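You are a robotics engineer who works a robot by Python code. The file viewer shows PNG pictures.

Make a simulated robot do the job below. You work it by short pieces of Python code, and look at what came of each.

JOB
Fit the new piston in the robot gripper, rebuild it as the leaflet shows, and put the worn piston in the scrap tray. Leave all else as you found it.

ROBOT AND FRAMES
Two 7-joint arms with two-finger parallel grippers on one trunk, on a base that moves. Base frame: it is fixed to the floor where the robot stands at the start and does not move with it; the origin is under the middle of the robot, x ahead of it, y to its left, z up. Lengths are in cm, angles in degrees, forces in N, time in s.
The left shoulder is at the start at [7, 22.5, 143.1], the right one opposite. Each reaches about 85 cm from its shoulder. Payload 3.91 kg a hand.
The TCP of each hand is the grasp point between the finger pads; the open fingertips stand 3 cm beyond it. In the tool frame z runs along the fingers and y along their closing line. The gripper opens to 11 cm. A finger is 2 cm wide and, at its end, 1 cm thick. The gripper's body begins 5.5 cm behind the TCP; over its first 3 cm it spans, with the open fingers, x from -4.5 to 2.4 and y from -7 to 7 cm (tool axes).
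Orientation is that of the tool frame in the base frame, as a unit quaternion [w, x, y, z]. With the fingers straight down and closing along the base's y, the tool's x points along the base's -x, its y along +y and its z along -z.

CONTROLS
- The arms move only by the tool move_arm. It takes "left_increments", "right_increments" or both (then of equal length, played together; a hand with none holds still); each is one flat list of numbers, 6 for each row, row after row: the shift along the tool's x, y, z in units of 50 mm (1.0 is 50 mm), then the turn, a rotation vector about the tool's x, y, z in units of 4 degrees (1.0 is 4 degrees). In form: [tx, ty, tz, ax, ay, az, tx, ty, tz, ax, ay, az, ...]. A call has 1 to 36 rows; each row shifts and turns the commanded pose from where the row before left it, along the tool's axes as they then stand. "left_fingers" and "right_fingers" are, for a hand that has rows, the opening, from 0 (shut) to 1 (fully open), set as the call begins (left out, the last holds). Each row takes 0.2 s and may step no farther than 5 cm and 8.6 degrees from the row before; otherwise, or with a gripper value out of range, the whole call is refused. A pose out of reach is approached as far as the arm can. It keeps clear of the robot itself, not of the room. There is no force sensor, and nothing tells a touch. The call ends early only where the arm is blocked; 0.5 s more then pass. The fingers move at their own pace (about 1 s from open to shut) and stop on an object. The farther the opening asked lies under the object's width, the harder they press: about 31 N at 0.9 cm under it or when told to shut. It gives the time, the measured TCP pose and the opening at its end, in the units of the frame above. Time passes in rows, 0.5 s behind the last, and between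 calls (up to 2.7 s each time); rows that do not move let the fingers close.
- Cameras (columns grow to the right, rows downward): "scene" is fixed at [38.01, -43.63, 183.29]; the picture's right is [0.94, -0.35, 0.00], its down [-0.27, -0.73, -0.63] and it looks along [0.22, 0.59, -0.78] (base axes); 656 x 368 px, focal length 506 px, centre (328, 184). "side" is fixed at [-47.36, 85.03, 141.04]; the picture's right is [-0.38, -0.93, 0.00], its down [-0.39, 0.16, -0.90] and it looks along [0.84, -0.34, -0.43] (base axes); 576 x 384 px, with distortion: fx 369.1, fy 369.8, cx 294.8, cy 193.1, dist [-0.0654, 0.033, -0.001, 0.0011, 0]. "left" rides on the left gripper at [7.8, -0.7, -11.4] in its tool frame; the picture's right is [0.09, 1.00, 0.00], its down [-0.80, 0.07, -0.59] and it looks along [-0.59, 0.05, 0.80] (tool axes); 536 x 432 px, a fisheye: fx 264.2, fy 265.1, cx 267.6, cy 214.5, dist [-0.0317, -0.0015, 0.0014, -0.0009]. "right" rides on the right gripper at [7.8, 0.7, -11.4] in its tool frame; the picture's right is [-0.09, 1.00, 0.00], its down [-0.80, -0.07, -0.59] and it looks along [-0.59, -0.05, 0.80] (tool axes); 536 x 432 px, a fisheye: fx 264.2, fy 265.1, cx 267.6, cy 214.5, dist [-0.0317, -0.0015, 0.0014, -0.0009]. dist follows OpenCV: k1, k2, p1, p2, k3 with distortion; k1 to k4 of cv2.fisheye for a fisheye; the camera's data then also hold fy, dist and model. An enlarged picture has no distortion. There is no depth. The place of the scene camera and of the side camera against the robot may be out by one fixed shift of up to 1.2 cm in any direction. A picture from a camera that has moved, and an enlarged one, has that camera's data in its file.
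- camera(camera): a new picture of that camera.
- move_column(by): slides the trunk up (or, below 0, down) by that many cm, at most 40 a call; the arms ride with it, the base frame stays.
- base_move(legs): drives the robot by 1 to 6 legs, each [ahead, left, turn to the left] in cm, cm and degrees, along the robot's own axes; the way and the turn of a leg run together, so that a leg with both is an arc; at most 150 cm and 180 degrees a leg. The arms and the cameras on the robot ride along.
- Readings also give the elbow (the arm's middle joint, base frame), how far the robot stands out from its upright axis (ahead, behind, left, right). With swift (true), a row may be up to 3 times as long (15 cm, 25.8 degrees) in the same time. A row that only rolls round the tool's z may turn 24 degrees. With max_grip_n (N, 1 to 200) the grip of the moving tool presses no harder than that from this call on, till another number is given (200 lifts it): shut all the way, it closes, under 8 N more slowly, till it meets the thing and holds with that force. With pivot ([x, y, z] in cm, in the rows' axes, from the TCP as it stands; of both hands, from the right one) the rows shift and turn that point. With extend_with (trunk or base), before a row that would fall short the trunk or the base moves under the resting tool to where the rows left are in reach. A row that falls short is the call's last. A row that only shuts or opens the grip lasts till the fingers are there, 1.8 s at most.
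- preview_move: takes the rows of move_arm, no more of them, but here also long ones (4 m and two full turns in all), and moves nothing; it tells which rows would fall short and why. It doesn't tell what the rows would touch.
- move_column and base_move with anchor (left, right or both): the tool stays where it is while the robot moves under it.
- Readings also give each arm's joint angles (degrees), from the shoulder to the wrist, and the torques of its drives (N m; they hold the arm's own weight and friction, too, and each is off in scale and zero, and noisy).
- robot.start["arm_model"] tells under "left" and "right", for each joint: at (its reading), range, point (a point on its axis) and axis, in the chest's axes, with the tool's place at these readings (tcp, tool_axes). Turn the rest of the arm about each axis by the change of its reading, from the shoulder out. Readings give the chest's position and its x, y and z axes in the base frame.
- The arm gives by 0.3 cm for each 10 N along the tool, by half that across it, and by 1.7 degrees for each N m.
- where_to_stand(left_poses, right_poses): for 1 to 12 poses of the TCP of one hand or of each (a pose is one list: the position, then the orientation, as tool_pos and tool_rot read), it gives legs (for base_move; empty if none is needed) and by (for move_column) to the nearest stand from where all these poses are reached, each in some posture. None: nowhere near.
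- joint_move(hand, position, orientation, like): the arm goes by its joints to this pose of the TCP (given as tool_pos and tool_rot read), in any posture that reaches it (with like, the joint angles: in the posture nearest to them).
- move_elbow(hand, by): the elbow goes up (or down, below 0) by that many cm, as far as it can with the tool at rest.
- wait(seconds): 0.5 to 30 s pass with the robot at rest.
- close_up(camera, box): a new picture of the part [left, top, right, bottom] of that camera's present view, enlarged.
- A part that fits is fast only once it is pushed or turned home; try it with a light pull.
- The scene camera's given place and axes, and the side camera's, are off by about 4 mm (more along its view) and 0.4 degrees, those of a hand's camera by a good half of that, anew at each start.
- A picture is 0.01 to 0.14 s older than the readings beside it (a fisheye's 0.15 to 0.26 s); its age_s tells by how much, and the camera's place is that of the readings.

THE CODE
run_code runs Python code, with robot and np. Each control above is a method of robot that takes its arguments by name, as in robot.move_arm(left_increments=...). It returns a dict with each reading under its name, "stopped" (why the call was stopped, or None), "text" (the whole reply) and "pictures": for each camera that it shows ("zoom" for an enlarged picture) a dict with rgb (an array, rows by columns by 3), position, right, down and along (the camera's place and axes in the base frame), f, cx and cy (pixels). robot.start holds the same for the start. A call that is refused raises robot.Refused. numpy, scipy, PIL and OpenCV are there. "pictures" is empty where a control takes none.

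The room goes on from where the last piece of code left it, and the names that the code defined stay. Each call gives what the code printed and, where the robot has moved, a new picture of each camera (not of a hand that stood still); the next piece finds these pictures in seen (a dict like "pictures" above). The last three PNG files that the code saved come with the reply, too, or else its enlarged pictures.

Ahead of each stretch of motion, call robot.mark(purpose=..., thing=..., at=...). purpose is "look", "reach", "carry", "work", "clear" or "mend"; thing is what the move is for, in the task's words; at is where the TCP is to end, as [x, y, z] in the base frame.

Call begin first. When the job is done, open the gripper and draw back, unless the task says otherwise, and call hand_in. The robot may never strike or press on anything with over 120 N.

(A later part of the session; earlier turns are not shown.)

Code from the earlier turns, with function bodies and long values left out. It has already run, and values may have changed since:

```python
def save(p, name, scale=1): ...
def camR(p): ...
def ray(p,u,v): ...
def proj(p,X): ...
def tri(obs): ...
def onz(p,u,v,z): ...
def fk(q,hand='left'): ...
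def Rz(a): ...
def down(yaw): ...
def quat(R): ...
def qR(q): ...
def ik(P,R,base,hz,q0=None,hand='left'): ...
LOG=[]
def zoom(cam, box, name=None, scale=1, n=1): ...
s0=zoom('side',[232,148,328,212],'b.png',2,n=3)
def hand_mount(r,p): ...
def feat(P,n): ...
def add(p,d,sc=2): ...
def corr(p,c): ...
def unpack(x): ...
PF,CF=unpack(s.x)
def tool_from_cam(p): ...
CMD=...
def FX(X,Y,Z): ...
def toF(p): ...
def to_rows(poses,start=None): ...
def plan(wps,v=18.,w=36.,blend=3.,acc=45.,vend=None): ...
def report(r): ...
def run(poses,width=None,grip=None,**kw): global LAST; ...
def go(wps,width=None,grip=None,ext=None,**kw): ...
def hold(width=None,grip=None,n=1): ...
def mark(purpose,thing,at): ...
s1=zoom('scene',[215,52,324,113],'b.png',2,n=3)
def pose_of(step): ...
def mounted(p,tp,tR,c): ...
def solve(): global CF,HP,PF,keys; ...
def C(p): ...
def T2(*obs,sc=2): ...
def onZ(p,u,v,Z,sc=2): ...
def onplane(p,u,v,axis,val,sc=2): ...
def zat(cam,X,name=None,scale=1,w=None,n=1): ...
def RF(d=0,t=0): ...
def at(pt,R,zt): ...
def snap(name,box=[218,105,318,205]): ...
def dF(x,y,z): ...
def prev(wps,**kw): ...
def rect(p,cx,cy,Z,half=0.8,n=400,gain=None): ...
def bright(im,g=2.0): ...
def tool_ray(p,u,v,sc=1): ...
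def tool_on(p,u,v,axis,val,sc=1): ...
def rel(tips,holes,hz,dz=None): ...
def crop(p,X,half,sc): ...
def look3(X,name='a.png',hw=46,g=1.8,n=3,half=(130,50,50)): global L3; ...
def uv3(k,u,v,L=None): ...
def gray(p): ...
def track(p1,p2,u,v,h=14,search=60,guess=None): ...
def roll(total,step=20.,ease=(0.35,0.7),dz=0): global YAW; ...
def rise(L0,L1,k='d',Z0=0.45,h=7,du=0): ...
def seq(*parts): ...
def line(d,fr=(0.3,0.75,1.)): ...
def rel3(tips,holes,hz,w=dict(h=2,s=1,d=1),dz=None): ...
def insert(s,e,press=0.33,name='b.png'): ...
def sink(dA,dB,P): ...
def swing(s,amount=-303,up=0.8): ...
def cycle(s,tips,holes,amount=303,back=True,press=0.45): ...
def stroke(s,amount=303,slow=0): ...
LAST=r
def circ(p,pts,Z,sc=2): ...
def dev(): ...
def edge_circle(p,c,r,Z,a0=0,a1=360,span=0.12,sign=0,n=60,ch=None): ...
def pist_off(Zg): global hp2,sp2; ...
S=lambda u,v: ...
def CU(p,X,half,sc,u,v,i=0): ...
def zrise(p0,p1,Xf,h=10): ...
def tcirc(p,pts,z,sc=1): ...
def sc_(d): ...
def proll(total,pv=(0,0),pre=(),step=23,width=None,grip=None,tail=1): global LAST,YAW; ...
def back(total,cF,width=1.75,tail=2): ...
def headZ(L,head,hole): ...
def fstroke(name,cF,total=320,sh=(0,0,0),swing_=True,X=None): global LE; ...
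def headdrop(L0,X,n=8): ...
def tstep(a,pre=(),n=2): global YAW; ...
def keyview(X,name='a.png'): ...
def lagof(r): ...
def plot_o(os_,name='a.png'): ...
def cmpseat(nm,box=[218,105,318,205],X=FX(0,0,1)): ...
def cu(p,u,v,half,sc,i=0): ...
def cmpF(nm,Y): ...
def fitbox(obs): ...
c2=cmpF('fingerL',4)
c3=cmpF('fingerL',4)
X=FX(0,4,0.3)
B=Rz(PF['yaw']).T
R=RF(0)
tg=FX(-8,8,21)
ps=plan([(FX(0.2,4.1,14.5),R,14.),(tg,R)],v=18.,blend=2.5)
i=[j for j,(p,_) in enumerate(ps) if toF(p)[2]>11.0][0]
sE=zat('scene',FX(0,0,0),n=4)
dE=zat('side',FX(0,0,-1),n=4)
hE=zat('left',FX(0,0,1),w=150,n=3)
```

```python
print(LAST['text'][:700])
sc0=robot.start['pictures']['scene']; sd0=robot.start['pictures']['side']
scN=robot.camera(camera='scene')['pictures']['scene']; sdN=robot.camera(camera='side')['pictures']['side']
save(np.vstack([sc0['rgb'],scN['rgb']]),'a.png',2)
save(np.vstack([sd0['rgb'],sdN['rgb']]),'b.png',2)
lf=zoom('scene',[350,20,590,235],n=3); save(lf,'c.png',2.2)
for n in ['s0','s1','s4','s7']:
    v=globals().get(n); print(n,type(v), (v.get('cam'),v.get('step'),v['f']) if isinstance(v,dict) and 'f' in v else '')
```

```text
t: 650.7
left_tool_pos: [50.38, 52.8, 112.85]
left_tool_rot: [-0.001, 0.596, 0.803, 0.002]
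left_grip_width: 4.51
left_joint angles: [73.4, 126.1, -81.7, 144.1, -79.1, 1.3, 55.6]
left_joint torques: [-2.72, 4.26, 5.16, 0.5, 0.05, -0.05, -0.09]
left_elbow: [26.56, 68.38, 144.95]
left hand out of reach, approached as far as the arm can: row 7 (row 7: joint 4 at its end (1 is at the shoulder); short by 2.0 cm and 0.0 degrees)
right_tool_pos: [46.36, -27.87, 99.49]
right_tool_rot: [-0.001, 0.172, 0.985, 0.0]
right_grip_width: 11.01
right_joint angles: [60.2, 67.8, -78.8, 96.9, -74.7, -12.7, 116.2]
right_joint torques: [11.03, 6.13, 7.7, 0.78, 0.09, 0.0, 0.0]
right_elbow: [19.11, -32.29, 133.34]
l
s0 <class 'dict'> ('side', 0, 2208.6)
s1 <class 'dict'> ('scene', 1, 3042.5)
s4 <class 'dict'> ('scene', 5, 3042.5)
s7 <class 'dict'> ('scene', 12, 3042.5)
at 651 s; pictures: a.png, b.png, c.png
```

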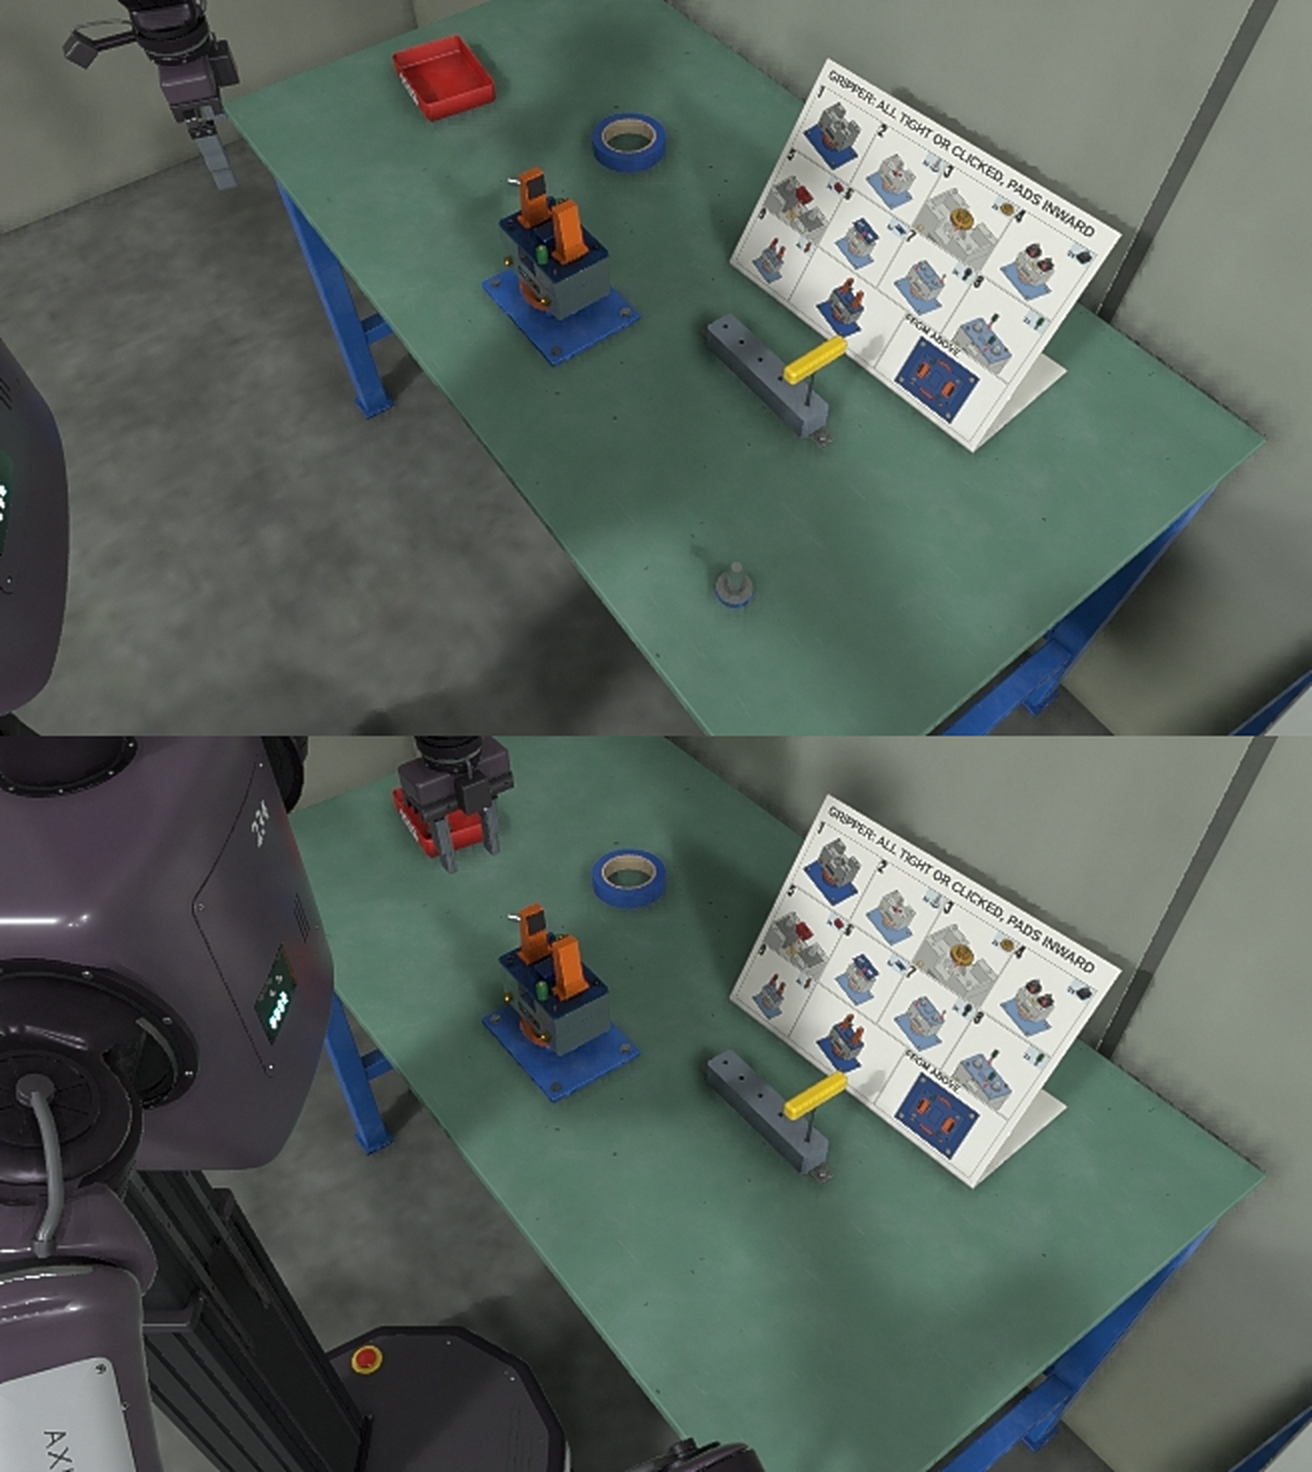

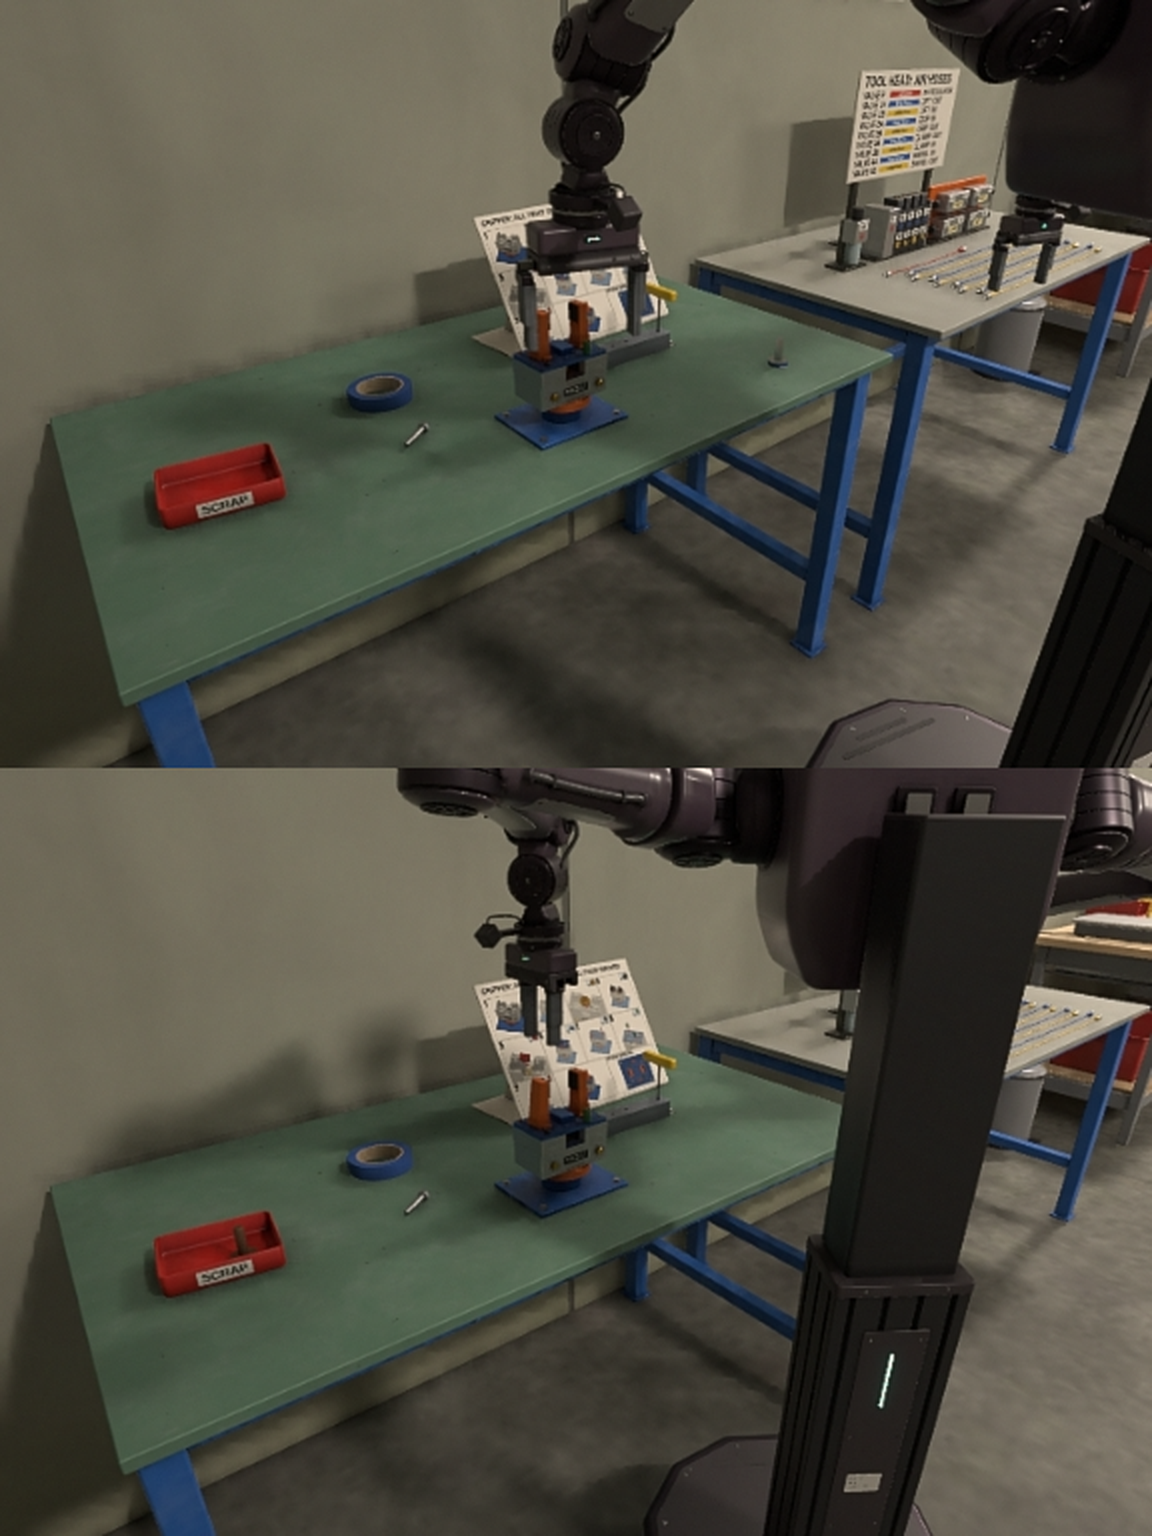

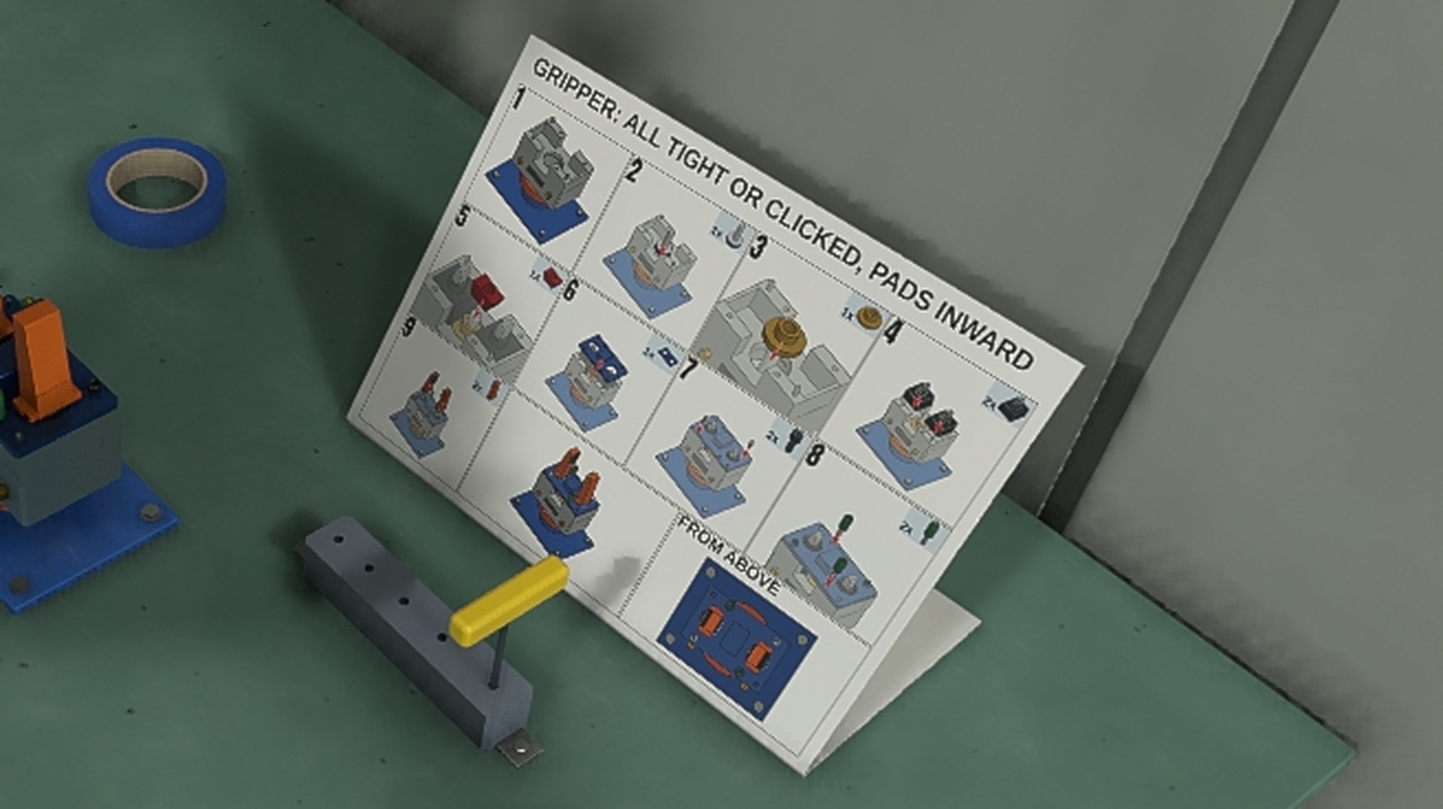

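```python
X=FX(0,0,1.5)
sE2=zat('scene',FX(0,0,2),n=4); dE2=zat('side',FX(0,0,1),n=4)
save(np.hstack([bright(crop(q,X,170,2.2),1.6) for q in (s1,sE2)]),'a.png')
save(np.hstack([bright(crop(q,X,170,2.2),2.0) for q in (s0,dE2)]),'b.png')
for nm,pt in (('fingerL top',(-1,4,7.4)),('fingerR top',(-1,-4.2,7.4)),('fingerL foot',(-2,2.96,.4)),('fingerR foot',(-2,-5.04,.4))):
    try: print(nm,zrise(s1,sE2,pt,h=10),zrise(s0,dE2,pt,h=9))
    except Exception as e: print(nm,e)
tr=zoom('side',[62,205,158,269],n=3); save(bright(tr['rgb'],1.8),'c.png',1.5)
CMD[0]=np.array(LAST['left_tool_pos'])-dF(-0.2,-0.05,0.15)
ps=plan([(FX(-4,17,19.5),RF(0))],v=16.)
print(robot.preview_move(left_increments=to_rows(ps))['text'][:400])
```

```text
fingerL top (array([0.01, 0.  , 0.03]), 0.95) (array([0.  , 0.05, 0.01]), 0.99)
fingerR top (array([ 0.04, -0.  ,  0.02]), 0.97) (array([ 0.  ,  0.01, -0.  ]), 0.99)
fingerL foot (array([ 0.01, -0.  ,  0.02]), 0.9) (array([0.  , 0.04, 0.01]), 0.99)
fingerR foot OpenCV(4.12.0) /io/opencv/modules/imgproc/src/templmatch.cpp:587: error: (-215:Assertion failed) corr.rows <= img.rows + templ.rows - 1 && corr.cols <= img.cols + templ.cols - 1 in function 'crossCorr'

every row is in reach
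at 651 s; pictures: scene, side, a.png, b.png, c.png
```

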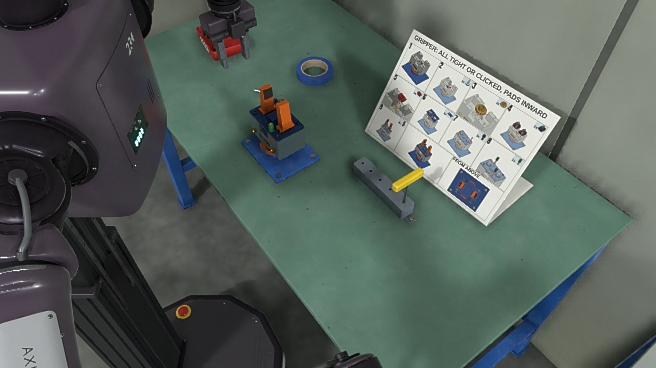

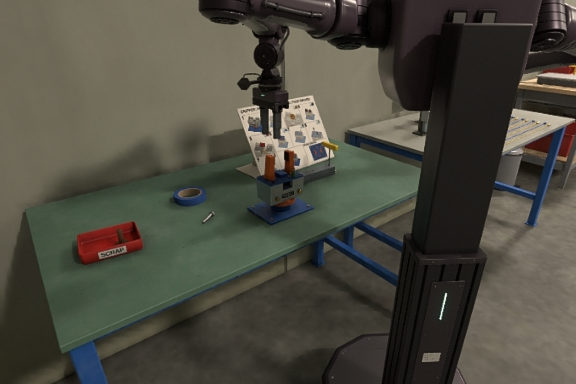

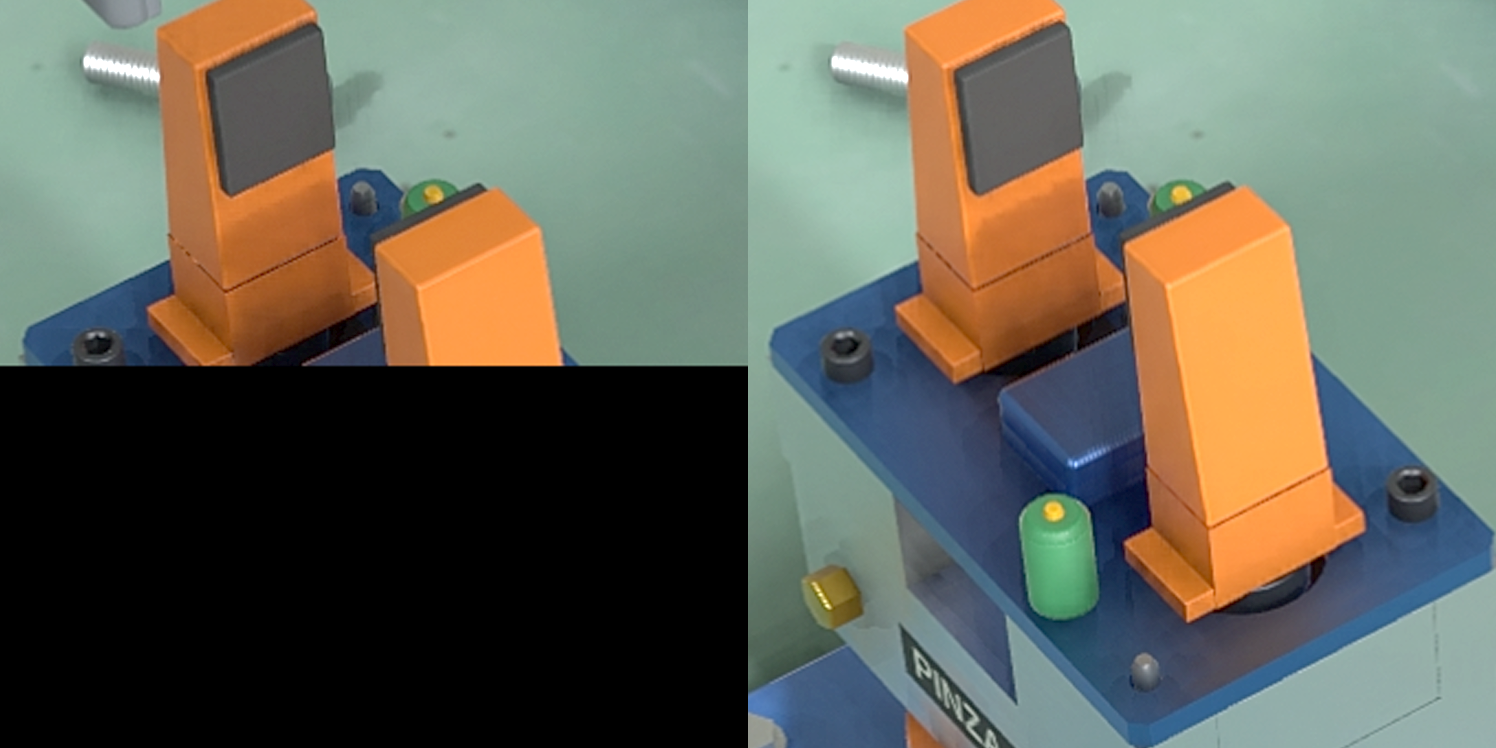

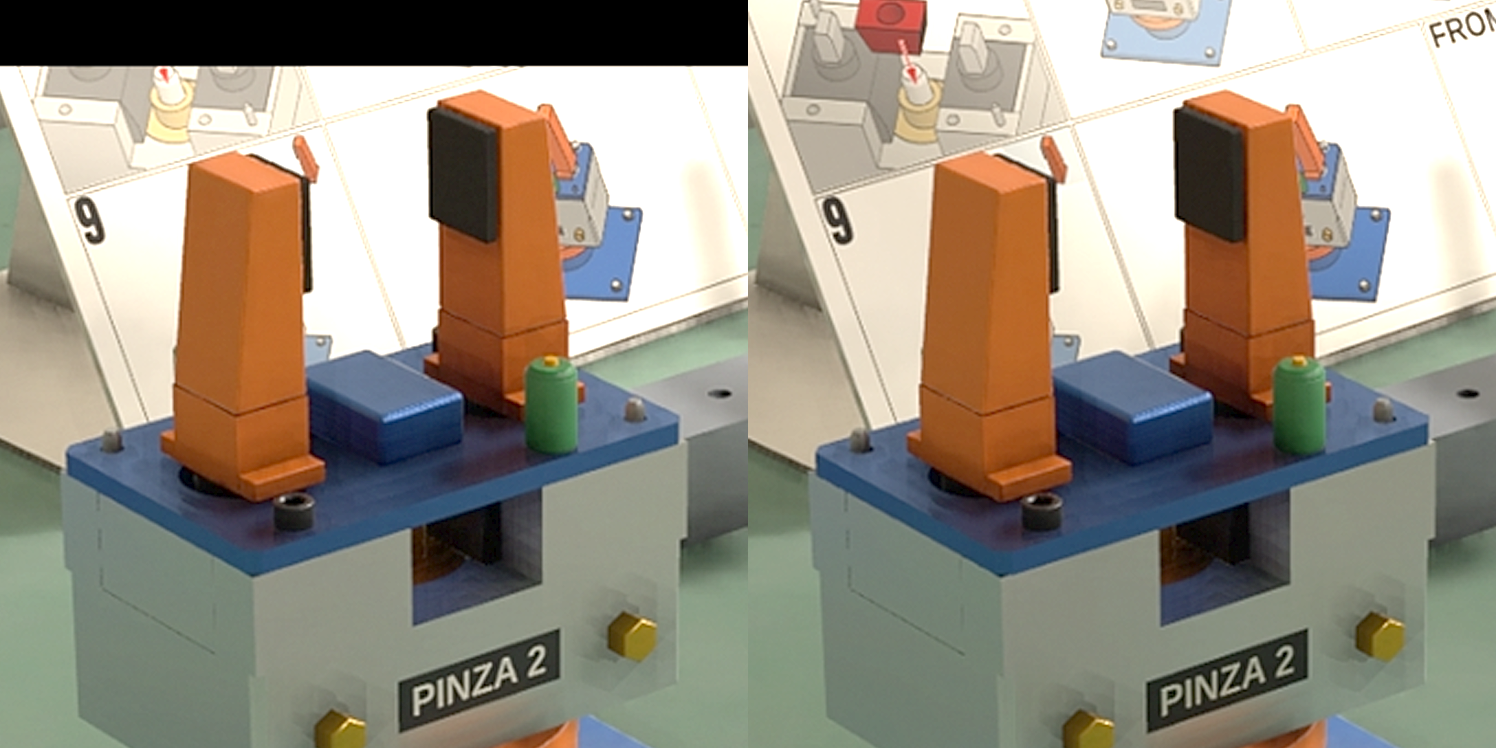

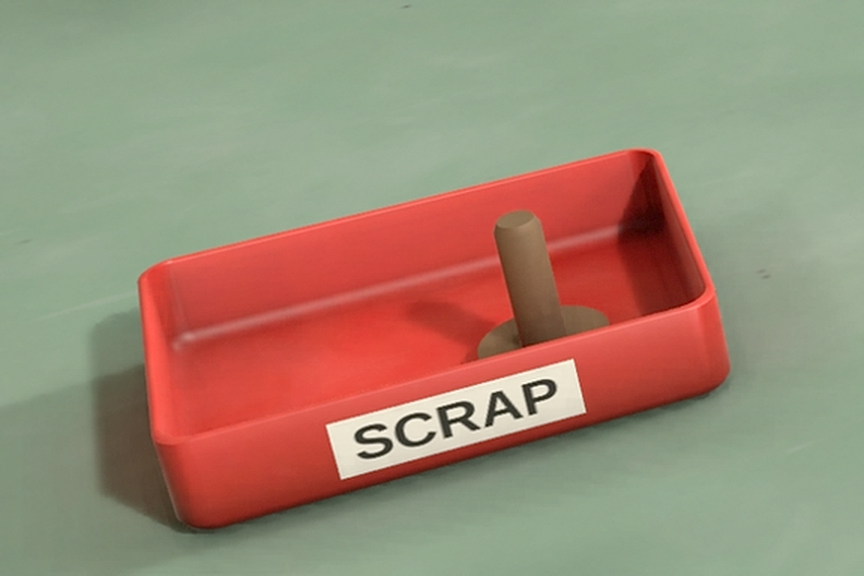

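```python
mark('clear','robot gripper',FX(-4,17,19.5))
r=run(ps,11)
print(r['text'][:330])
```

```text
#288 t=652.2 cmdF=[-4.  17.  19.5] dRead=[-0.26 -0.03  0.18] dCam=[-0.17 -0.08  0.13] dRot=[-0.01  0.02  0.06] w=10.95 q=[ 65 140 -82 132 -70   8  32] tq=[-4.36  5.45  5.91 -0.12  0.03 -0.21  0.06] cz=139.82 
t: 652.2
left_tool_pos: [48.48, 63.06, 113.75]
left_tool_rot: [0.0, 0.596, 0.803, 0.0]
left_grip_width: 10.95
left_joint angles: [64.6, 140.3, -82.3, 132.3, -70.3, 8.2, 31.5]
left_joint torques: [-4.36, 5.45, 5.91, -0.12, 0.03, -0.21, 0.06]
left_elbow: [21.27, 65.59, 149.33]
right_tool_pos: [46.33, -27.84, 99.51]
right_tool_rot:
at 652 s; pictures: scene, left, side
```

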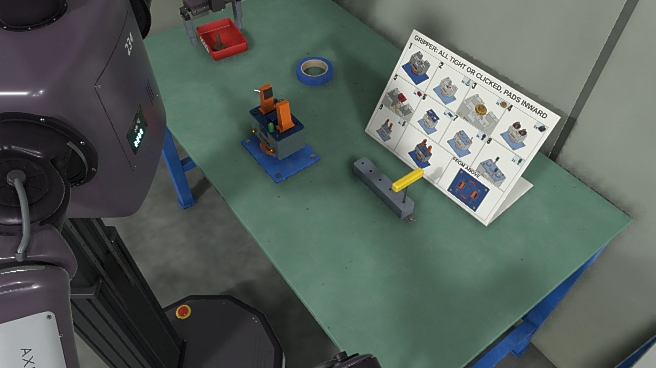

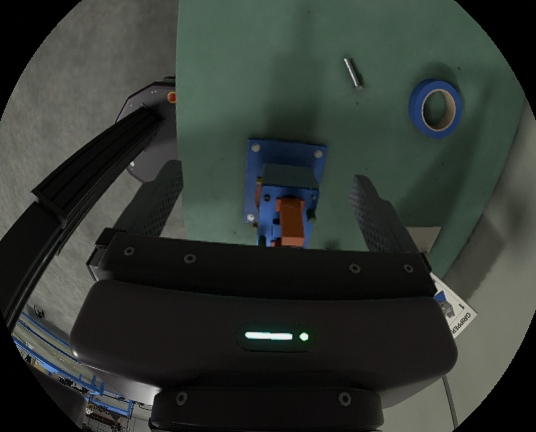

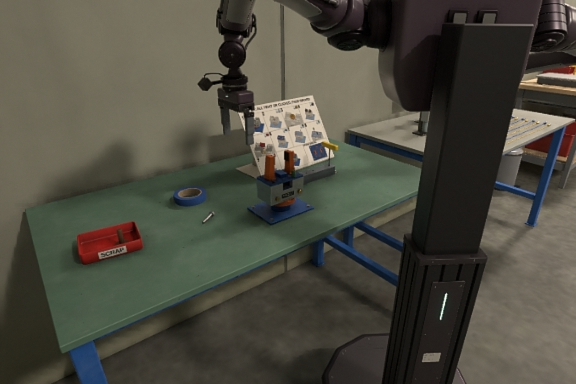

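Request:
hand_in()

```text
Handed in.
```

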